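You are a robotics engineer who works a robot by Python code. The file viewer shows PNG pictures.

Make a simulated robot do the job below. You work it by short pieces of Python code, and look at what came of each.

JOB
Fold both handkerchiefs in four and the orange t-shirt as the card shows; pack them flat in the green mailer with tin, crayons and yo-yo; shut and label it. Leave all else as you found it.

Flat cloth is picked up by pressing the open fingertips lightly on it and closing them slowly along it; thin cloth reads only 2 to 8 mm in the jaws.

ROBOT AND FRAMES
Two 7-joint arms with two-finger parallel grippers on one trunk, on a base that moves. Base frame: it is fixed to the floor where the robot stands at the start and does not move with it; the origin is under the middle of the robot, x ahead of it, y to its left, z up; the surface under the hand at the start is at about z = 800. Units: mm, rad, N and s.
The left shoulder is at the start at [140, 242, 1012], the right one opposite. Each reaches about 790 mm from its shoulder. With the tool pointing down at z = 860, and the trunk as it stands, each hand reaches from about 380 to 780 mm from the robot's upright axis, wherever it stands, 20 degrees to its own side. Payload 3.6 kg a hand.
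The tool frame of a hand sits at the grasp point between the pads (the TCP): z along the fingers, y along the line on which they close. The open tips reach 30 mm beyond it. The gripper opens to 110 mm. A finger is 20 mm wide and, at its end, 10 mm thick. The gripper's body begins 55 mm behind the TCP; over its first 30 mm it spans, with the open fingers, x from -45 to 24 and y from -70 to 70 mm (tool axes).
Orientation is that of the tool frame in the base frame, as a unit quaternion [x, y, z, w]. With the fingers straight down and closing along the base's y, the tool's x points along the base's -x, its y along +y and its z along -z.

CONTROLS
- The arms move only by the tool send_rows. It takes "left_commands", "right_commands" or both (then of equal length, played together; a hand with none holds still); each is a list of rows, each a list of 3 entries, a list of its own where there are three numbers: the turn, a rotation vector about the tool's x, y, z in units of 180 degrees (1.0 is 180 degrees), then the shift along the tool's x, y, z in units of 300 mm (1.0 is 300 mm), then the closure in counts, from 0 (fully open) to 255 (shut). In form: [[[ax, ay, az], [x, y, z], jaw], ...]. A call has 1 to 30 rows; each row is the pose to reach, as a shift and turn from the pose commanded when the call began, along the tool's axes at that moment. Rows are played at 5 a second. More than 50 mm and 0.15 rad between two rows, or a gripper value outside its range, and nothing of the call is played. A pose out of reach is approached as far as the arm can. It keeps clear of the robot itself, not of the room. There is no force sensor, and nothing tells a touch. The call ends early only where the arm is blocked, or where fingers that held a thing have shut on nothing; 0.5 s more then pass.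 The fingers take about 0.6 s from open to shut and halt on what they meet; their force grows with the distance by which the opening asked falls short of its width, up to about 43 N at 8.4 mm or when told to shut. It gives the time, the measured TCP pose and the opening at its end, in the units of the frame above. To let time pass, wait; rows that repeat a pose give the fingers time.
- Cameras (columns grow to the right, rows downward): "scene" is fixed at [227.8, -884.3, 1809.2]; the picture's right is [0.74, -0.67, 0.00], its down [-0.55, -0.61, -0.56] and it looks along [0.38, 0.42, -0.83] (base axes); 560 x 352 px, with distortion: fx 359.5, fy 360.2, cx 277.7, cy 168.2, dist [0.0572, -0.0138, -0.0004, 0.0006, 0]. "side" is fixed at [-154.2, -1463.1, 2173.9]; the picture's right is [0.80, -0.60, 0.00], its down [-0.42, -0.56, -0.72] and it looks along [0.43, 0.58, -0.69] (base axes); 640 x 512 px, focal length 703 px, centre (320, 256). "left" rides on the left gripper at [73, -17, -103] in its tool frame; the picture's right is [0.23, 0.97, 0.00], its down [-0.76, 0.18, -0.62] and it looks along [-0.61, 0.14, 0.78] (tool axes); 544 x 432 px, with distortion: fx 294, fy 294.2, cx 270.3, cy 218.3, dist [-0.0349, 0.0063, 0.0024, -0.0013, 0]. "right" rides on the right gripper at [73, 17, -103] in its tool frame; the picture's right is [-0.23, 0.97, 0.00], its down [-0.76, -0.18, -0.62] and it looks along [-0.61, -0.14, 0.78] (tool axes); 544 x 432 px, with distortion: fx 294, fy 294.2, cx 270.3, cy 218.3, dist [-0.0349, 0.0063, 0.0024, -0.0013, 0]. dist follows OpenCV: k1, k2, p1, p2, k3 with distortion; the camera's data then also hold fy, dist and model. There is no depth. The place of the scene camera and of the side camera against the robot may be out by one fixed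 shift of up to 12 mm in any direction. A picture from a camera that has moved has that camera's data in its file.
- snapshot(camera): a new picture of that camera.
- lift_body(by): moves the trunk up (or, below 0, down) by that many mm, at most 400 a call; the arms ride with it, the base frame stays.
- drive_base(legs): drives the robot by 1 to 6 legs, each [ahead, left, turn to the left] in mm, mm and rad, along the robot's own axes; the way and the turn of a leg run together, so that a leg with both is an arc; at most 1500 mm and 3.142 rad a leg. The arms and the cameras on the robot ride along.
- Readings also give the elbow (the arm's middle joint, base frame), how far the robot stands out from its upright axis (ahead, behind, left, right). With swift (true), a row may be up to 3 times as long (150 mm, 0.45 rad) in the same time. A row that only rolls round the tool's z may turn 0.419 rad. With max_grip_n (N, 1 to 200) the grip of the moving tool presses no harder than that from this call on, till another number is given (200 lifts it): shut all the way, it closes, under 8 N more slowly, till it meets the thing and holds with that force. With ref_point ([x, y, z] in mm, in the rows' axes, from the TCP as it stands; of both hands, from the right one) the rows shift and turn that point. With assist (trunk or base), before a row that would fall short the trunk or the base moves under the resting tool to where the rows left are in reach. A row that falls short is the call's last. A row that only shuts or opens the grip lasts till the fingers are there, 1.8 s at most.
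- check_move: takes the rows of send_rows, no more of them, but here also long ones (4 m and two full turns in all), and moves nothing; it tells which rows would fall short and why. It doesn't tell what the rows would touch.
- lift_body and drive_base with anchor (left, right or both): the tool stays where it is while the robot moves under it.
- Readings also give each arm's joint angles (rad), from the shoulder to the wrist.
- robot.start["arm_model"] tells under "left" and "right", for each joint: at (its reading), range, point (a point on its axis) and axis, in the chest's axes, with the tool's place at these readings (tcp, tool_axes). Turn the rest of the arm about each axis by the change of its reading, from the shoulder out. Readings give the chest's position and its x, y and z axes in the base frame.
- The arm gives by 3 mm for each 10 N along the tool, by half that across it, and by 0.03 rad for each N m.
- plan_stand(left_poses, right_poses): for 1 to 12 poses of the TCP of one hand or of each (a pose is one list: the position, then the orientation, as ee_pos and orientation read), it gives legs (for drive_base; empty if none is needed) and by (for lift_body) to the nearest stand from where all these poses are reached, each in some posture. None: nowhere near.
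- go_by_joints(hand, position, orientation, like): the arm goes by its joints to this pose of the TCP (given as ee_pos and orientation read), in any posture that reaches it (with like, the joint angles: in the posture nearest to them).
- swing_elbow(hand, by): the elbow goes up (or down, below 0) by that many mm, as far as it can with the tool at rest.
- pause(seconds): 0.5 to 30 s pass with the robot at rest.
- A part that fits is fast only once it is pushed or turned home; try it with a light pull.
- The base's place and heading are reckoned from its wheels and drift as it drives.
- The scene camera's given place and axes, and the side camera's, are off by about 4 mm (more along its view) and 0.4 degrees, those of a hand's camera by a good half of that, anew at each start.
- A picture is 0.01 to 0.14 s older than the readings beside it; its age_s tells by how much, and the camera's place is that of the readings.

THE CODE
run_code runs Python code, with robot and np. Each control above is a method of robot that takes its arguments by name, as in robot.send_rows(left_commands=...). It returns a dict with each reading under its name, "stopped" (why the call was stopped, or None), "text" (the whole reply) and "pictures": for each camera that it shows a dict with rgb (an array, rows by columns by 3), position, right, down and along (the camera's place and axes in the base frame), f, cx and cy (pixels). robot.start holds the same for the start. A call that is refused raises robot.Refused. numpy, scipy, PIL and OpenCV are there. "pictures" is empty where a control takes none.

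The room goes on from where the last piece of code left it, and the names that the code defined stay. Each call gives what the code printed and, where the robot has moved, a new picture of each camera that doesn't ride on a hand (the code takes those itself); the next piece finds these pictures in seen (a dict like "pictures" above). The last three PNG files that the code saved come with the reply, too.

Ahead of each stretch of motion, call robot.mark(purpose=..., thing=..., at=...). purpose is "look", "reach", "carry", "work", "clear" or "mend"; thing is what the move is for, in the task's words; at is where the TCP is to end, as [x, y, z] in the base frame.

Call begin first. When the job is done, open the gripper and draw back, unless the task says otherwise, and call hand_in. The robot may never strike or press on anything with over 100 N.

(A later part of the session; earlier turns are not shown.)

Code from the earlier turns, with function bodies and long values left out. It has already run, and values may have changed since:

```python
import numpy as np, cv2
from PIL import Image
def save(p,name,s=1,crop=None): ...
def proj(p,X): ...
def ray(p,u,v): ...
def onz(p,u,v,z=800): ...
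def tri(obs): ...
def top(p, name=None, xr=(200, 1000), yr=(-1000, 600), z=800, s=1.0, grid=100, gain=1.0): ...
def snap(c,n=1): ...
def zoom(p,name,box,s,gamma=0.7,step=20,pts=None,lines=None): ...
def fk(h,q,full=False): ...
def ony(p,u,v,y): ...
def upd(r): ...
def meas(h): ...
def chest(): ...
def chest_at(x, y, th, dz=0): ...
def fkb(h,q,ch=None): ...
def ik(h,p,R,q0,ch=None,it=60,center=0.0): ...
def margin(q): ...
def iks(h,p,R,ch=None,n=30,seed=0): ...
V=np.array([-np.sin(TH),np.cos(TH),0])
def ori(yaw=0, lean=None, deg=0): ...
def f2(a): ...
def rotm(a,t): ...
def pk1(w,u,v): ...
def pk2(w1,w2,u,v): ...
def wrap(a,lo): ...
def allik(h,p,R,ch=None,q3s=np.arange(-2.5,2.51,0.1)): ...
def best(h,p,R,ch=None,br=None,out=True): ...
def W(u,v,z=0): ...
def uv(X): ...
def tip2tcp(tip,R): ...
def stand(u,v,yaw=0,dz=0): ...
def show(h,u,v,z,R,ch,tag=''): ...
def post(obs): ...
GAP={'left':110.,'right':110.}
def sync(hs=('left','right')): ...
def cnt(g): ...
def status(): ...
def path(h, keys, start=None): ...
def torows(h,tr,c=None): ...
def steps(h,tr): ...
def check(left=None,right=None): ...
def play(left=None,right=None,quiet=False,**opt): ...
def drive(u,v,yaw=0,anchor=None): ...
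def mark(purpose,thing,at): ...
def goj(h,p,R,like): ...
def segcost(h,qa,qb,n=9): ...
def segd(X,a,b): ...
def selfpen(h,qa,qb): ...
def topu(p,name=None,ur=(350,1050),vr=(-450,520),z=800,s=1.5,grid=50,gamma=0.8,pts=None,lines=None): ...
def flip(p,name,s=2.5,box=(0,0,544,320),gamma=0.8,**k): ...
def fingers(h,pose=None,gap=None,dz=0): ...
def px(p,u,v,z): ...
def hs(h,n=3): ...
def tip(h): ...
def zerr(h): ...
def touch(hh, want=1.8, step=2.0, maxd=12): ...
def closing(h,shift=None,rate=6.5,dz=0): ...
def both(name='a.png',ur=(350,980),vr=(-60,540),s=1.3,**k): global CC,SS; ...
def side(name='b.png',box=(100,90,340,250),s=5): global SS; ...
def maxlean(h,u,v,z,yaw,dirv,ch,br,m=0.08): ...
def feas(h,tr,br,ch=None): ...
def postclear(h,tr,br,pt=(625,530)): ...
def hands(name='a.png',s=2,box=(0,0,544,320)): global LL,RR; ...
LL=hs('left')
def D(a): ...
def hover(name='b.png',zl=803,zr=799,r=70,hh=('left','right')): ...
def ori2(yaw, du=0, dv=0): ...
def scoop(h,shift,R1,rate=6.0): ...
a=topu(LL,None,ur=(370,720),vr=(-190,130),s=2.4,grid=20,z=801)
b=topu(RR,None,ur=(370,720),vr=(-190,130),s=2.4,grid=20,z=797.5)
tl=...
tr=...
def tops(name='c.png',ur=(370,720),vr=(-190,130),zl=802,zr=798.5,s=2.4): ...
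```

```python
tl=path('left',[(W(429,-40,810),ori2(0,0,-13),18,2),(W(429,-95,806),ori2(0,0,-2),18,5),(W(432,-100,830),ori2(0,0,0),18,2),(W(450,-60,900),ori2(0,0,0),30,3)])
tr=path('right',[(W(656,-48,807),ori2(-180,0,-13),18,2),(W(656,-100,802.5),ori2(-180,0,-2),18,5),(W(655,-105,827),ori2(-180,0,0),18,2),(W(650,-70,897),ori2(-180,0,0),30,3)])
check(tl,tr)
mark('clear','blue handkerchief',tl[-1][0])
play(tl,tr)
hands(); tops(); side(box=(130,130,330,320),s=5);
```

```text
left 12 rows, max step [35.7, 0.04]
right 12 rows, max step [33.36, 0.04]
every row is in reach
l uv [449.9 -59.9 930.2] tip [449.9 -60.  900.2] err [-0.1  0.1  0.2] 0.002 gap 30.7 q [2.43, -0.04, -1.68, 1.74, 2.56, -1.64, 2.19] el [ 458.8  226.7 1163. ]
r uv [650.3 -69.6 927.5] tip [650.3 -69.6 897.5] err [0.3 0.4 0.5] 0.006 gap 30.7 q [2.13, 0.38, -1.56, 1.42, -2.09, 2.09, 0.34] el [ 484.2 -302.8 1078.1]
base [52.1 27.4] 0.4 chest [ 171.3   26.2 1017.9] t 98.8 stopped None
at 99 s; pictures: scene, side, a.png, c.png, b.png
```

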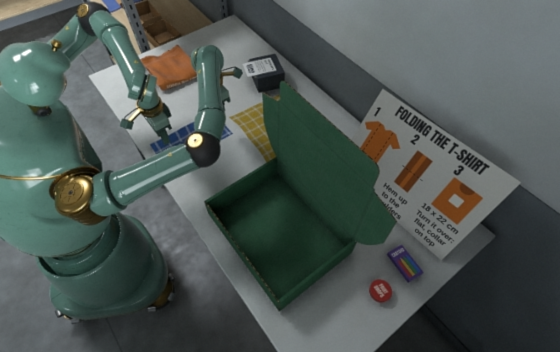

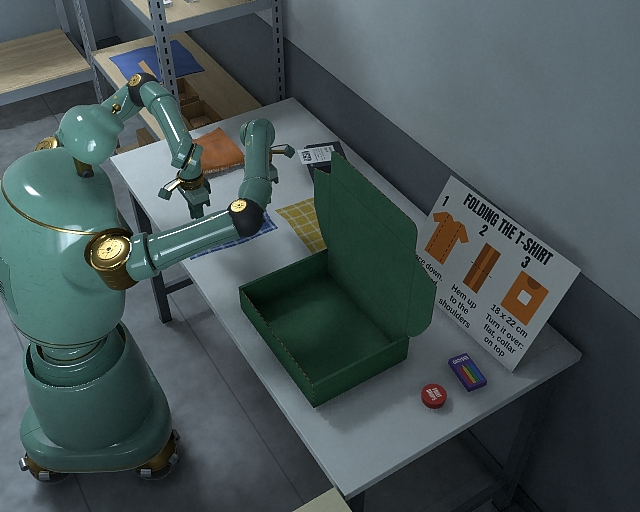

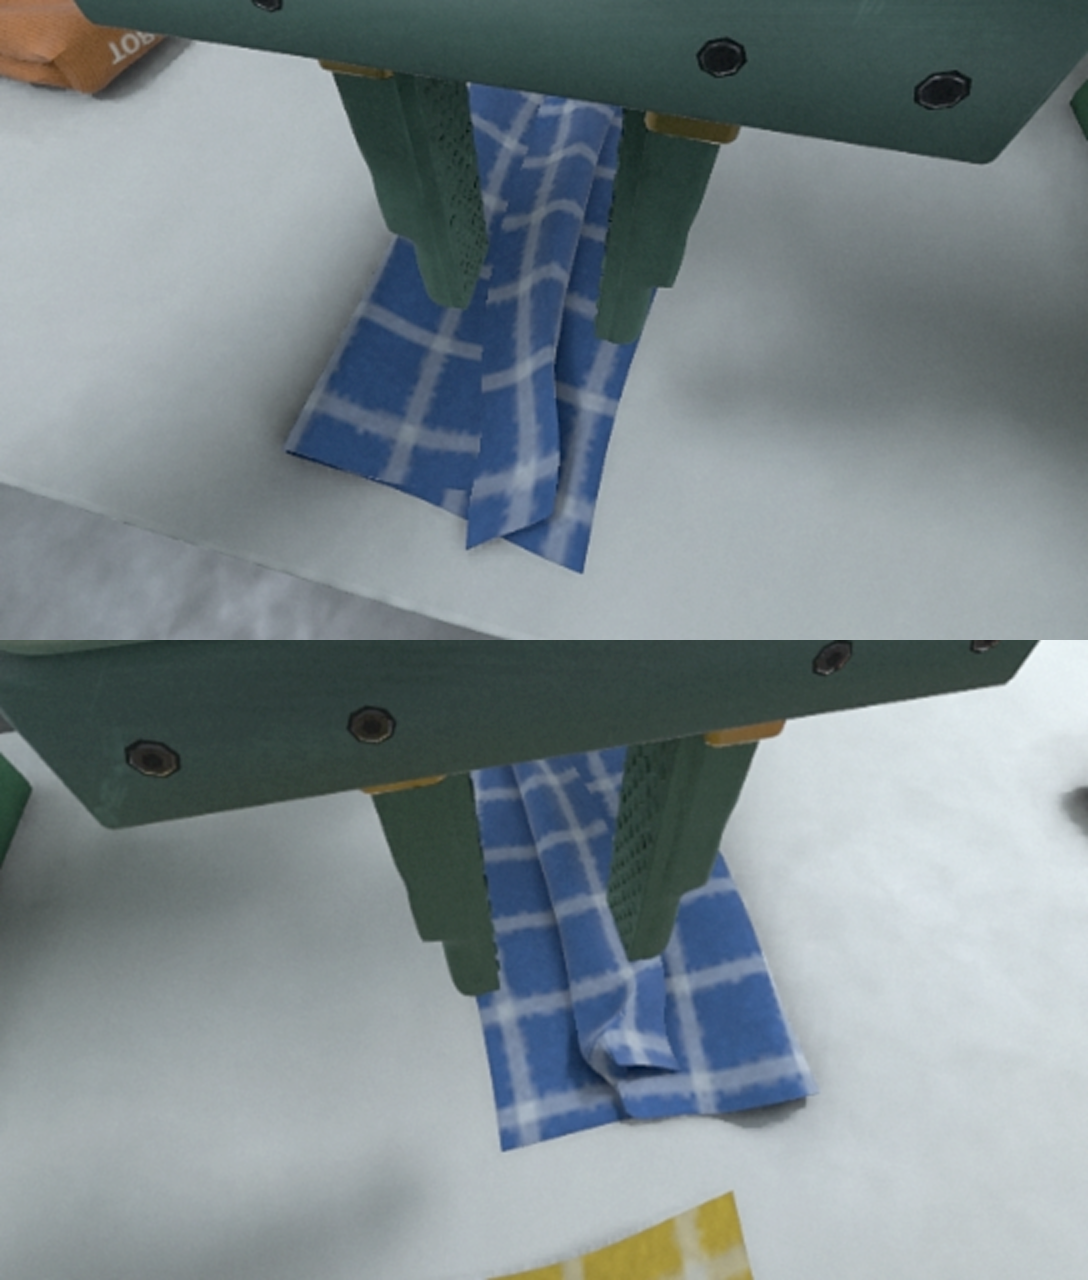

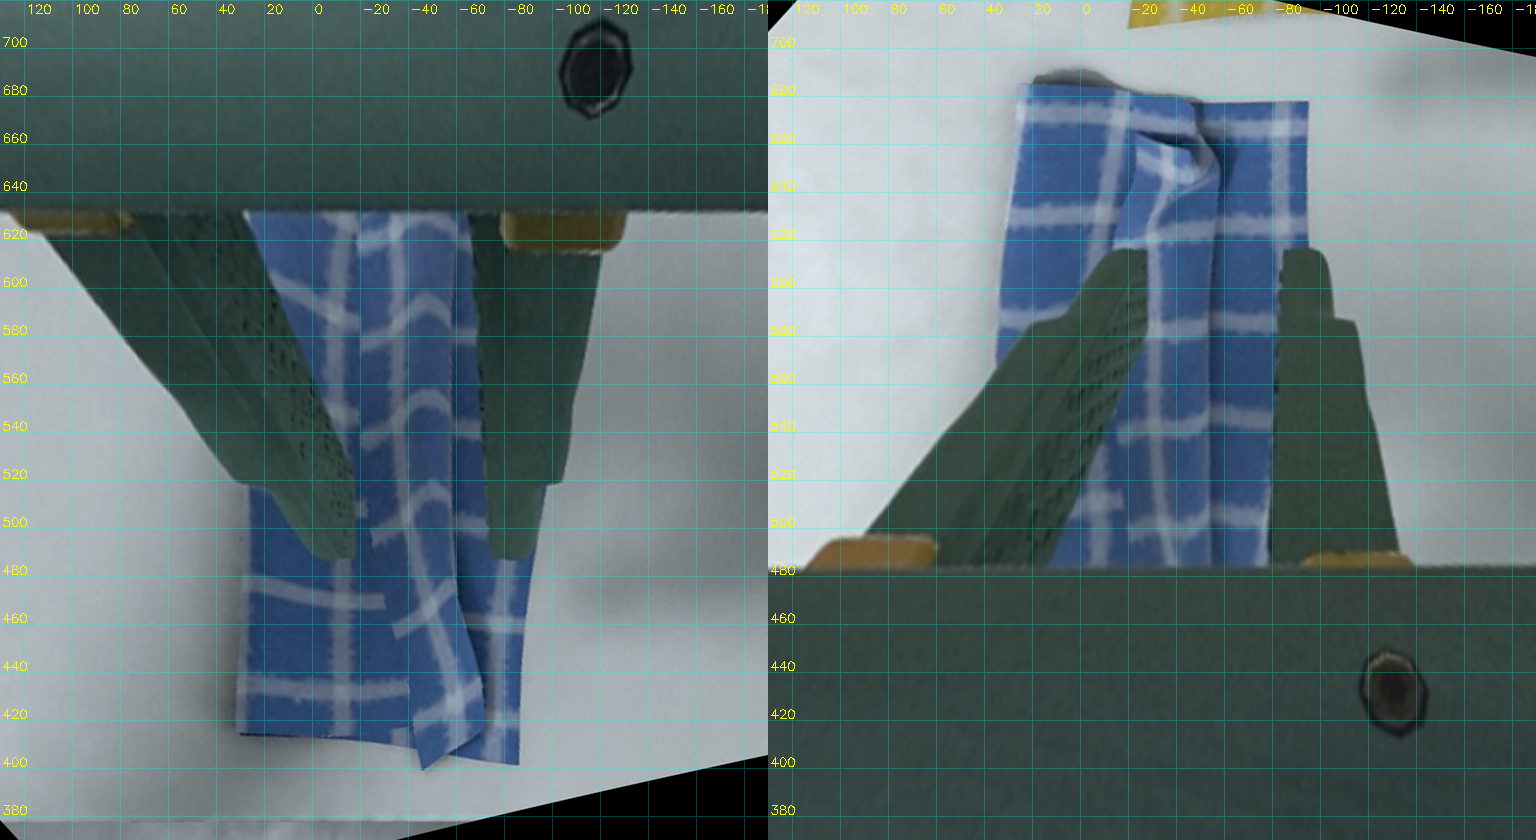

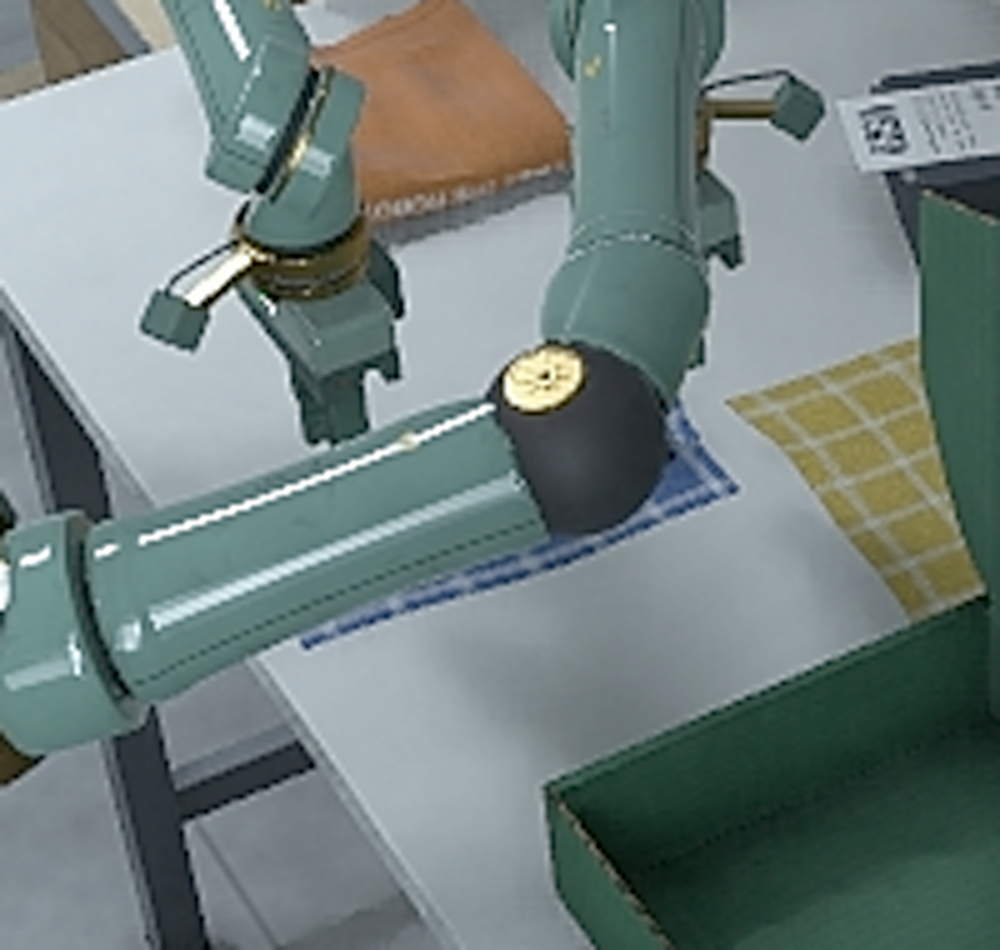

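```python
tl=path('left',[(W(434,14,840),ori2(0,0,2),36,5)]); tr=path('right',[(W(660,10,837),ori2(-180,0,2),36,5)])
mark('mend','blue handkerchief',W(434,14,830))
play(tl,tr)
hands(); hover(zl=806,zr=803)
```

```text
l uv [434.   15.2 869.9] tip [434.1  14.  839.9] err [ 0.   0.1 -0.1] 0.004 gap 36.6 q [2.34, 0.18, -1.76, 2.1, 2.3, -1.47, 2.24] el [ 473.8  298.4 1136. ]
r uv [659.3  11.3 867.4] tip [659.3  10.3 837.4] err [-0.7  0.3  0.4] 0.001 gap 36.6 q [2.02, 0.13, -1.59, 1.23, -2.14, 2.0, 0.44] el [ 501.5 -225.  1045.9]
base [52.1 27.4] 0.4 chest [ 171.3   26.6 1017.9] t 100.6 stopped None
at 101 s; pictures: scene, side, a.png, b.png
```

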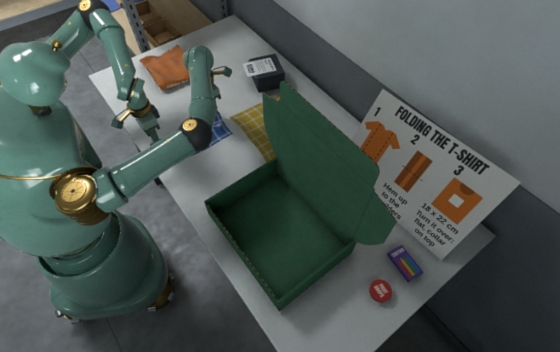

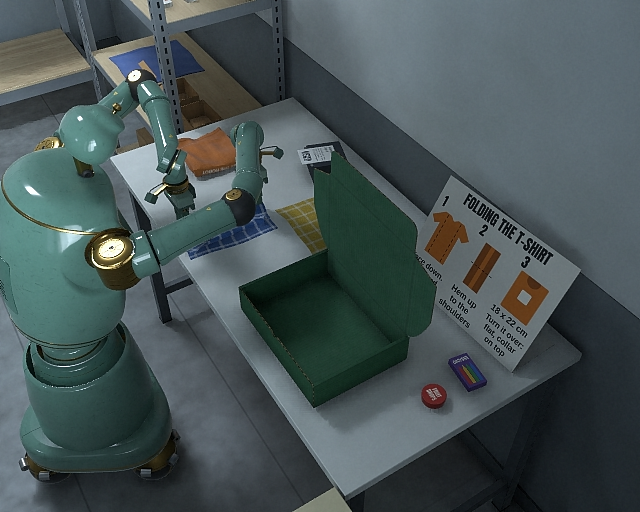

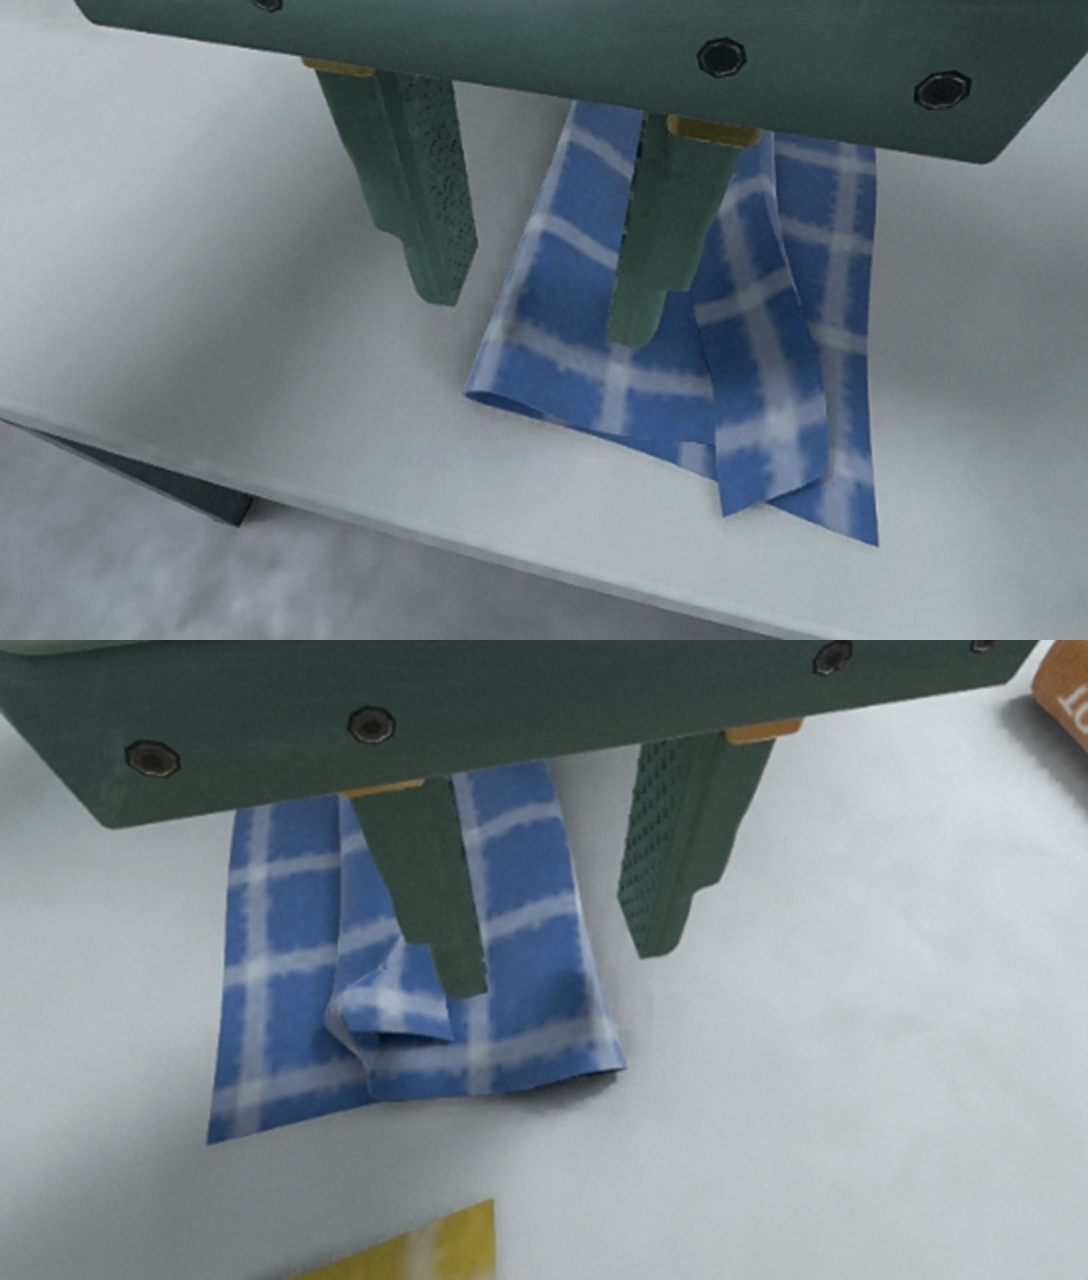

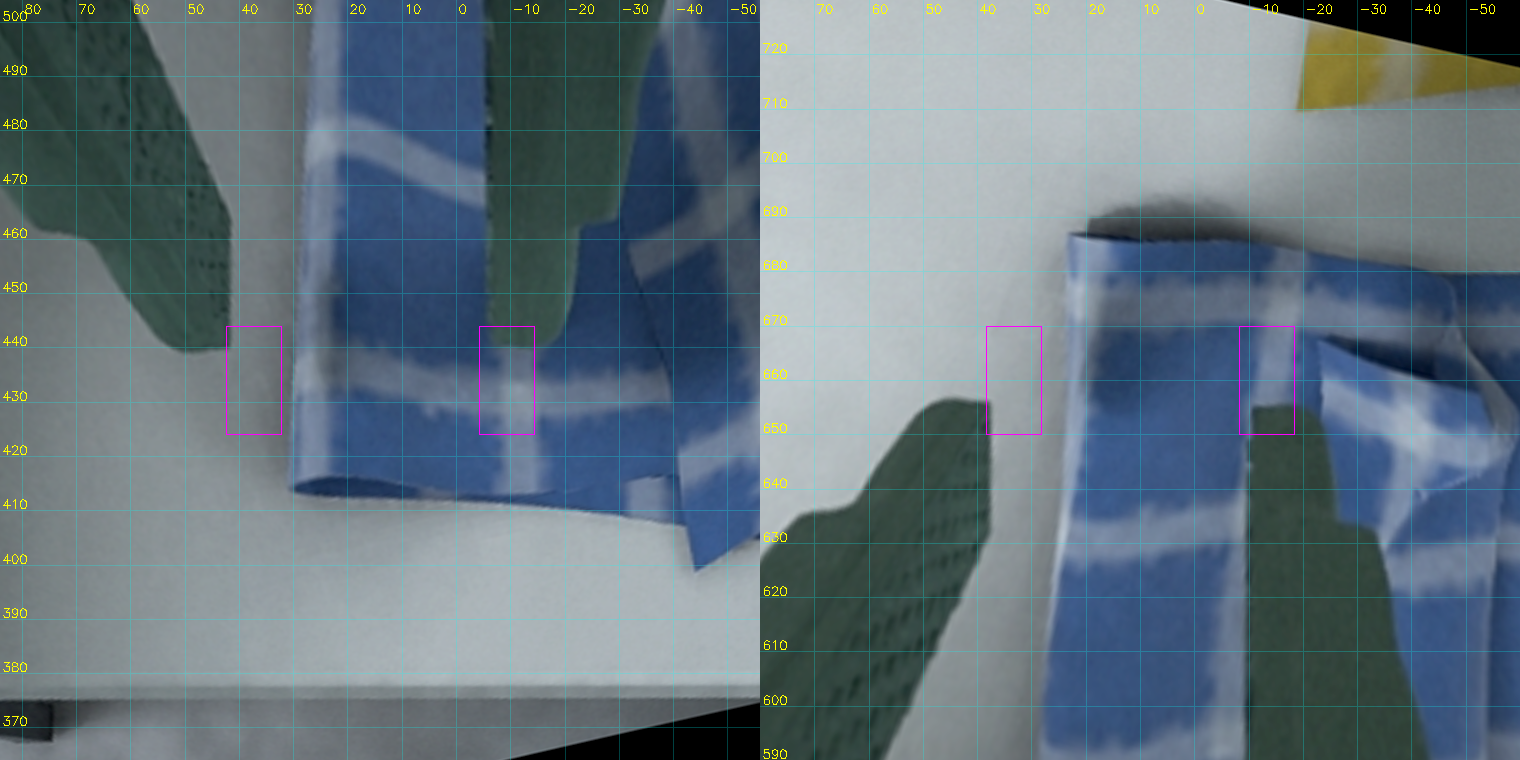

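```python
play(path('left',[(W(435,14,800.3),None,None,3)]),path('right',[(W(663,8,796.3),None,None,3)]),quiet=True)
print(zerr('left'),zerr('right')); touch(['left','right'],want=1.8)
play(scoop('left',-V*13,ori2(0,0,7),5.5),scoop('right',-V*13,ori2(-180,0,7),5.5))
hands(s=3,box=(70,20,470,280))
```

```text
0.9 0.9
{'left': (799.4, 1.6), 'right': (795.4, 1.3)}
l uv [434.9   5.2 831.4] tip [434.9   1.5 801.6] err [-0.1  0.6  2.2] 0.003 gap 2.2 q [2.23, 0.19, -1.8, 2.12, 2.09, -1.36, 2.26] el [ 486.6  301.6 1100.9]
r uv [662.3   0.  826.6] tip [662.4  -3.6 796.8] err [-0.7  1.4  1.4] 0.002 gap 1.9 q [1.98, 0.11, -1.67, 1.2, -2.18, 1.98, 0.44] el [ 502.9 -218.8 1030. ]
base [52.1 27.3] 0.4 chest [ 170.7   26.8 1018. ] t 103.7 stopped None
at 104 s; pictures: scene, side, a.png
```

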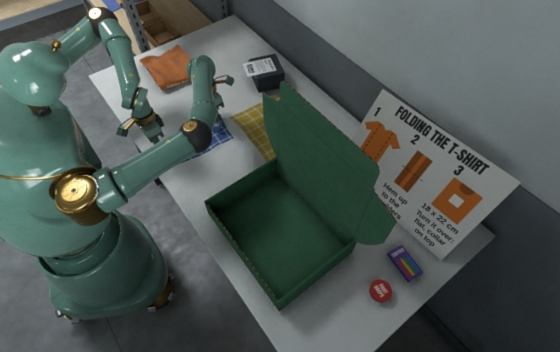

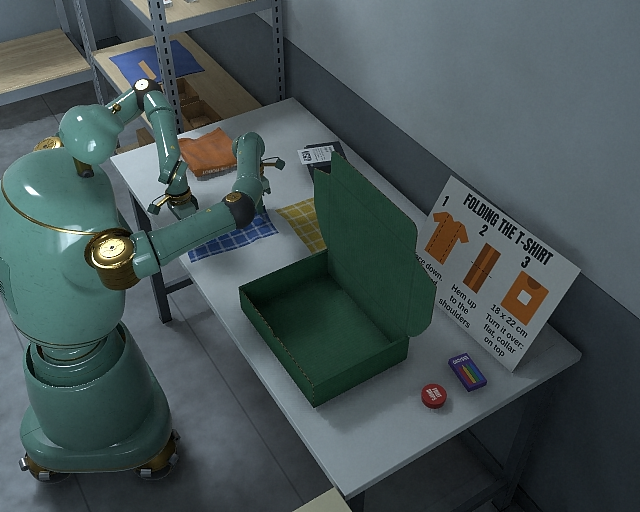

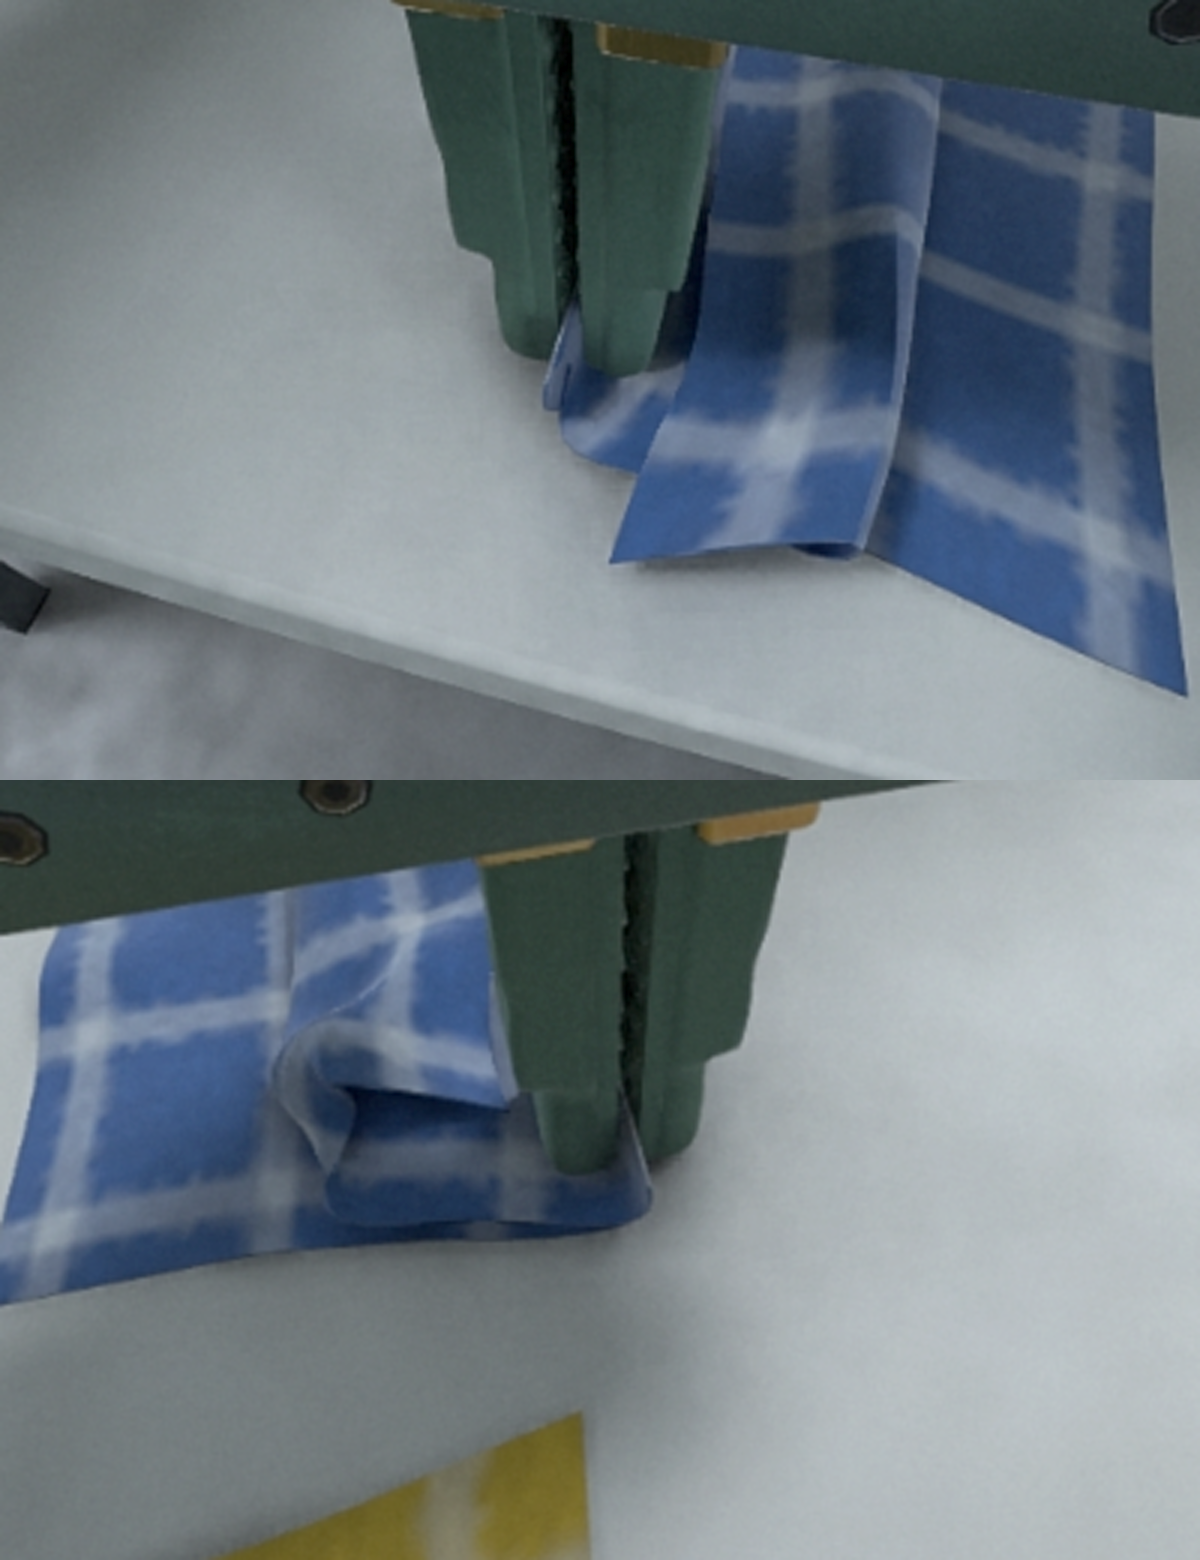

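```python
tl=path('left',[(W(434,-12,860),ori2(0,0,3),None,3),(W(434,-50,945),ori2(0,0,-3),None,4)]); tr=path('right',[(W(663,-15,856),ori2(-180,0,3),None,3),(W(663,-50,941),ori2(-180,0,-3),None,4)])
check(tl,tr)
mark('mend','blue handkerchief',tl[-1][0])
play(tl,tr)
hands(); side(box=(130,130,330,320),s=5);
```

```text
left 7 rows, max step [25.08, 0.03]
right 7 rows, max step [24.78, 0.03]
every row is in reach
l uv [433.7 -51.4 975.5] tip [433.8 -49.8 945.5] err [-0.3  0.2  0.5] 0.002 gap 1.9 q [2.57, -0.05, -1.65, 1.71, 2.75, -1.74, 2.2] el [ 436.   225.8 1199.1]
r uv [663.  -52.1 971.2] tip [663.  -50.5 941.2] err [-0.  -0.5  0.2] 0.002 gap 1.9 q [2.2, 0.31, -1.53, 1.27, -2.05, 2.13, 0.26] el [ 484.3 -281.8 1099. ]
base [52.1 27.4] 0.4 chest [ 171.4   26.4 1017.3] t 105.9 stopped None
at 107 s; pictures: scene, side, a.png, b.png
```

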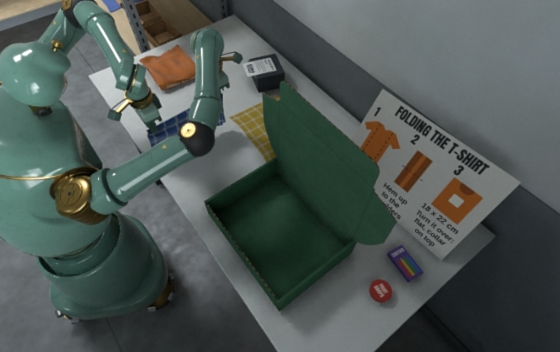

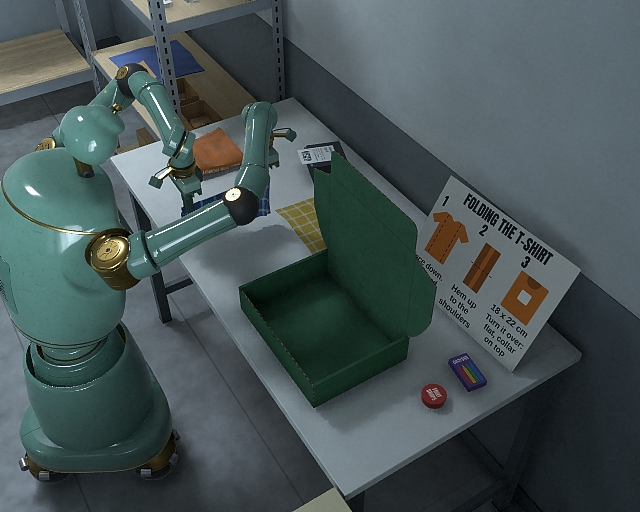

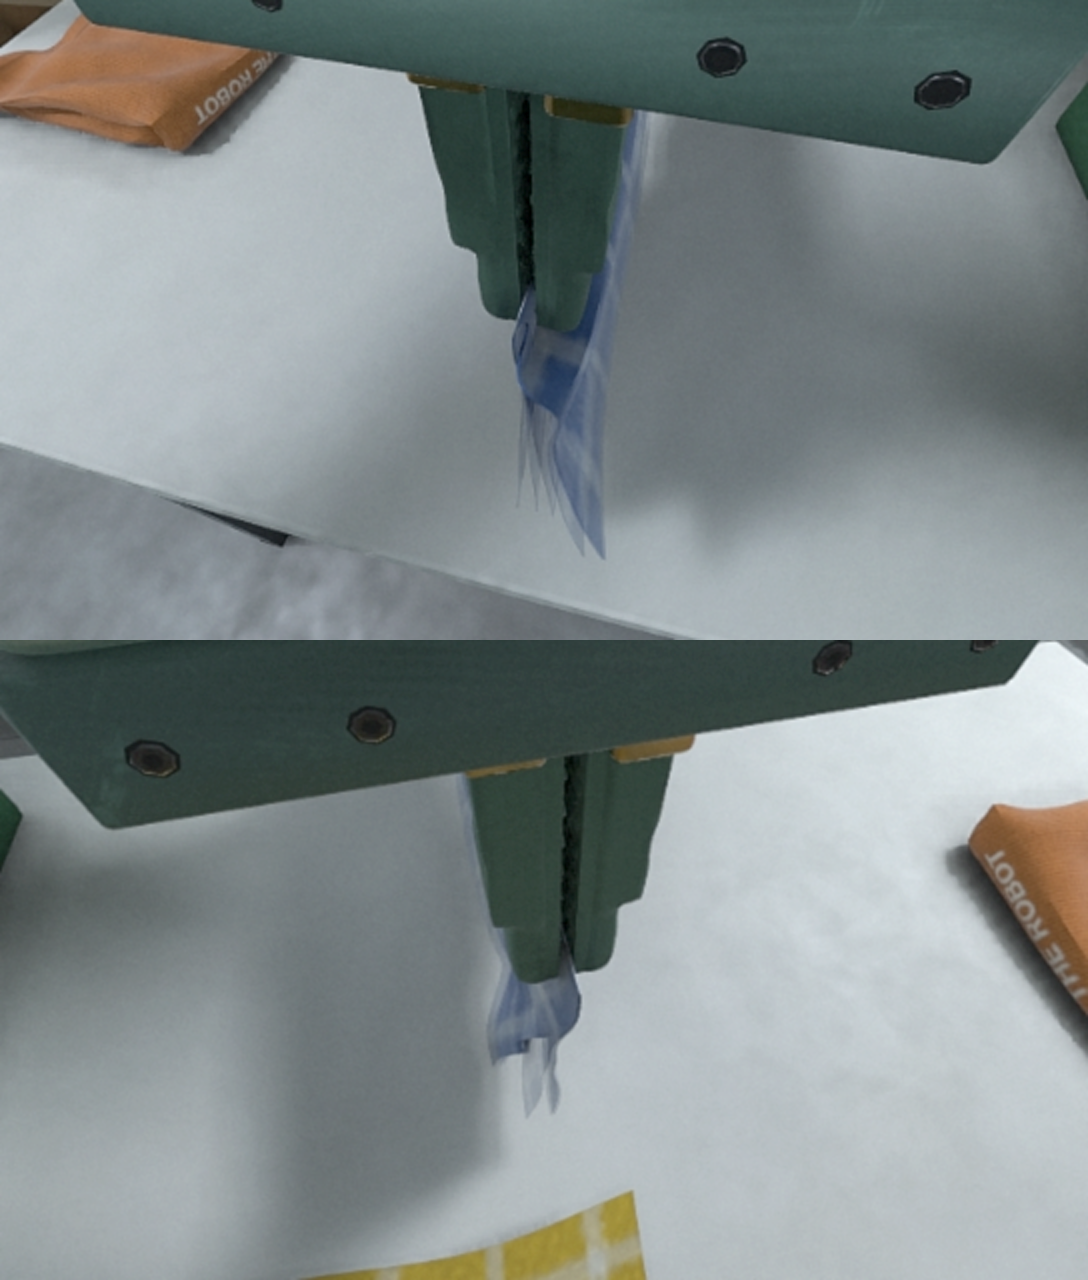

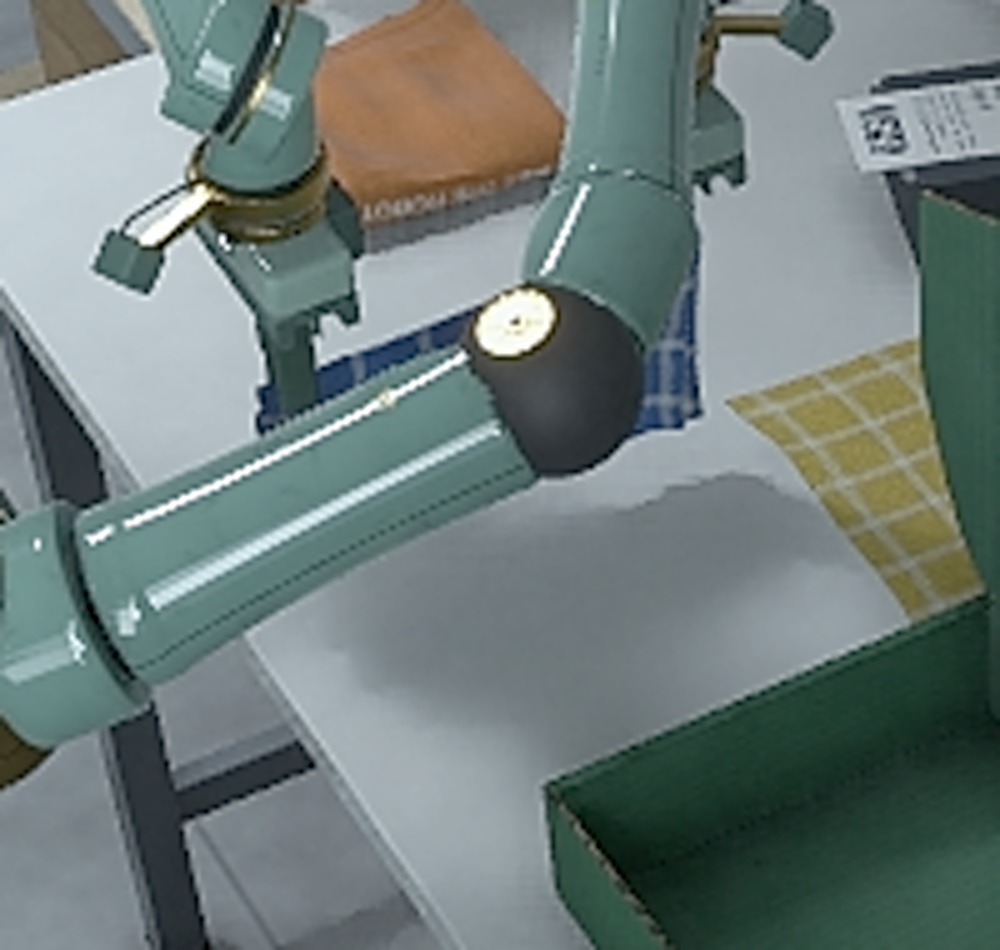

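```python
LL=hs('left',1);RR=hs('right',1)
Image.fromarray(np.hstack([flip(LL,None,5,(190,20,340,280),gamma=0.6),flip(RR,None,5,(220,20,370,280),gamma=0.6)])).save('a.png')
SS=snap('side',1);CC=snap('scene',1)
Image.fromarray(np.hstack([zoom(SS,None,(170,160,290,270),7,step=0,gamma=0.6),zoom(CC,None,(135,75,255,185),7,step=0,gamma=0.6)])).save('b.png')
```

```text
at 107 s; pictures: a.png, b.png
```

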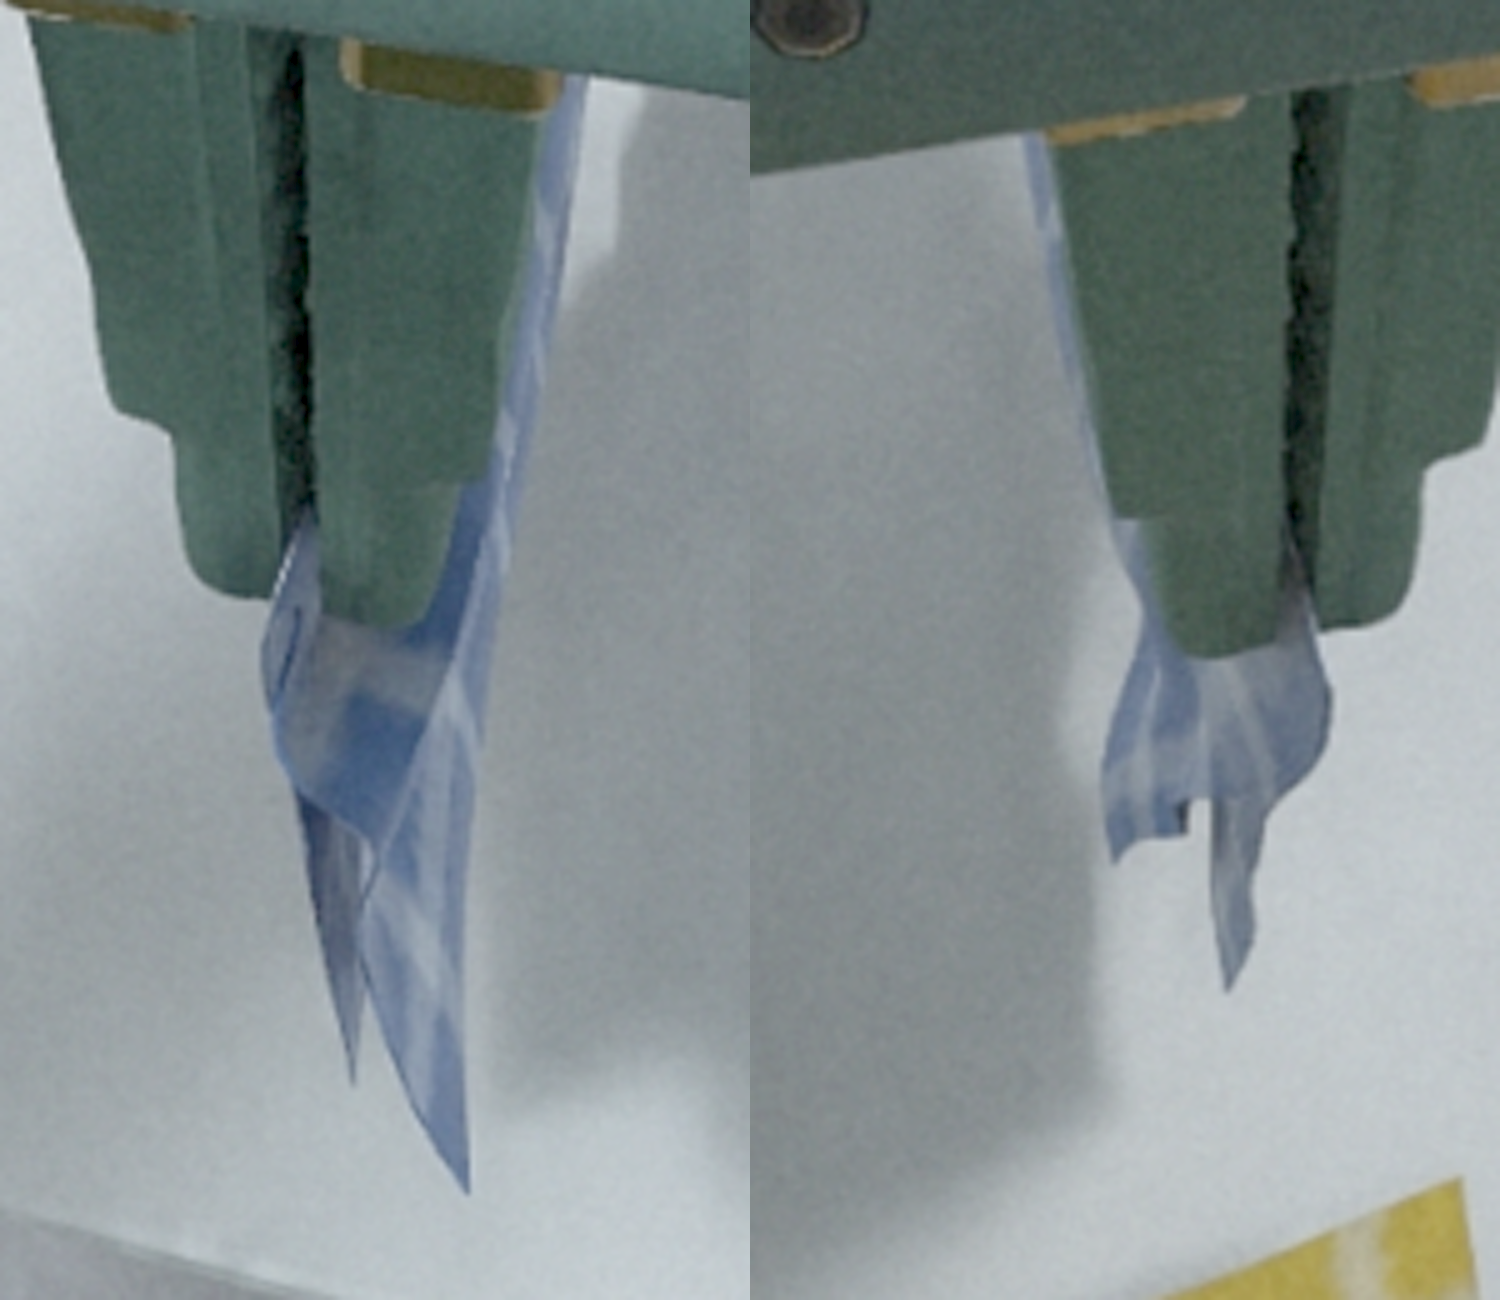

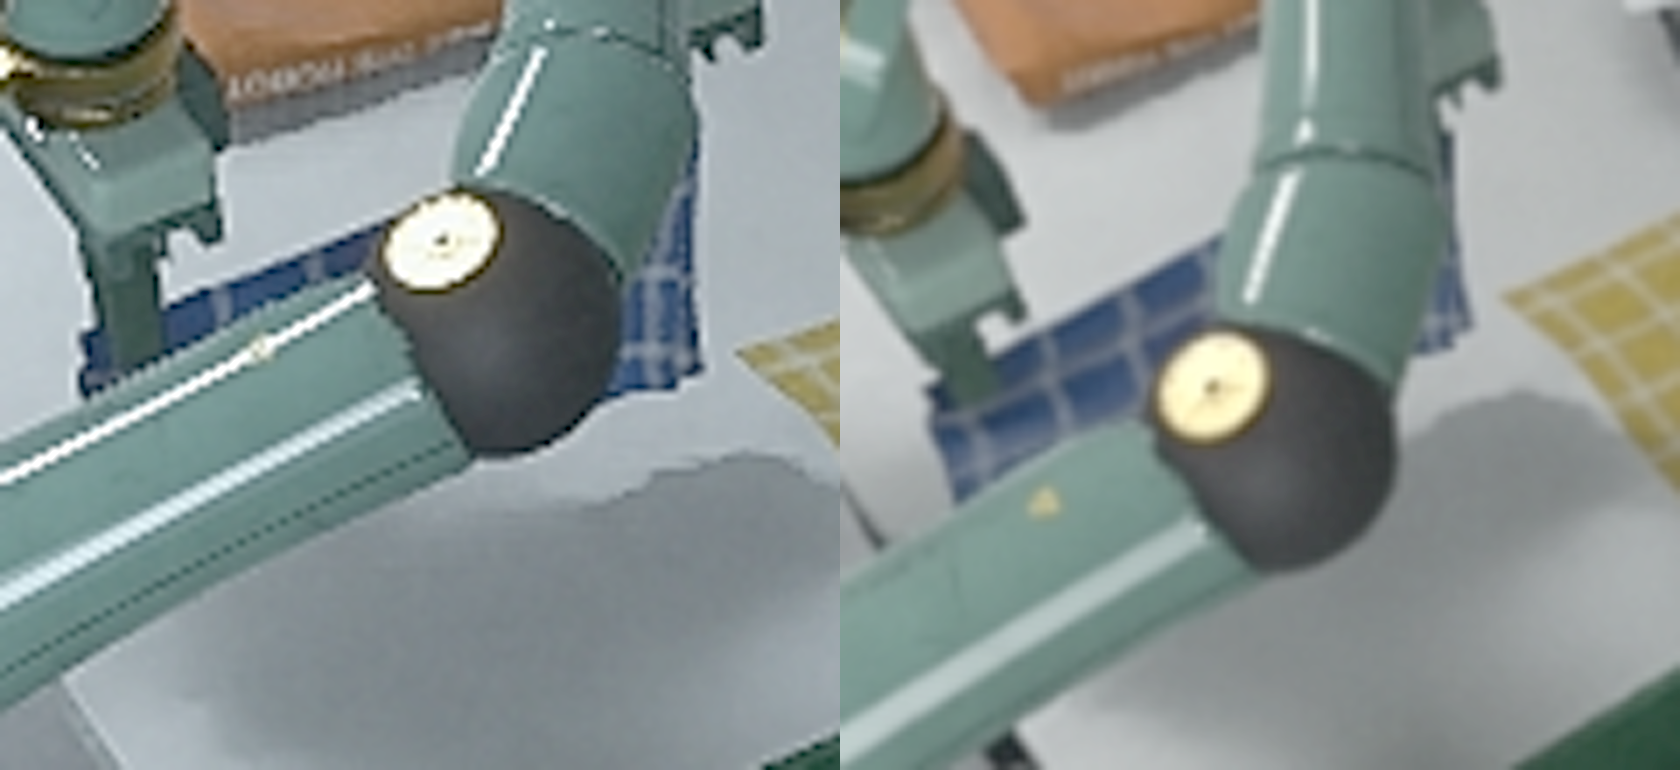

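```python
tl=path('left',[(W(434,-28,912),ori2(0,0,3),None,3),(W(434,15,868),ori2(0,0,12),None,3),(W(434,55,832),ori2(0,0,22),None,3),(W(434,75,812),ori2(0,0,28),None,2)])
tr=path('right',[(W(663,-29,908),ori2(-180,0,3),None,3),(W(663,13,864),ori2(-180,0,12),None,3),(W(663,52,828),ori2(-180,0,22),None,3),(W(663,72,808),ori2(-180,0,28),None,2)])
check(tl,tr)
mark('mend','blue handkerchief',tl[-1][0])
play(tl,tr)
hands(); tops(vr=(-120,200))
```

```text
left 11 rows, max step [23.14, 0.06]
right 11 rows, max step [22.9, 0.06]
right hand would fall short: row 10, 11 (row 10: joint 2 at its end (1 is at the shoulder); short by 5.0 mm and 0.017 rad; no clear posture reaches the last pose from here; it does with the base 71.0 mm ahead and 71.0 to the left; it does with the tool turned by [0.524, -0.052, 0.0] rad about the base axes; with assist the robot looks for a place from which the rows are in reach)
l uv [434.3  78.3 848.7] tip [434.3  65.7 821.5] err [  0.3 -10.8  10.2] 0.057 gap 1.9 q [2.07, 0.69, -1.69, 2.41, 1.91, -1.23, 2.06] el [ 444.   445.4 1048.9]
r uv [662.1  71.2 848.5] tip [662.3  58.9 821.1] err [ -0.9 -14.9  14. ] 0.066 gap 1.9 q [2.0, -0.41, -1.77, 0.52, -2.48, 2.36, 0.01] el [ 464.2  -62.6 1029. ]
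base [52.1 27.3] 0.4 chest [ 171.4   26.3 1018.1] t 109.8 stopped None
at 110 s; pictures: scene, side, a.png, c.png
```

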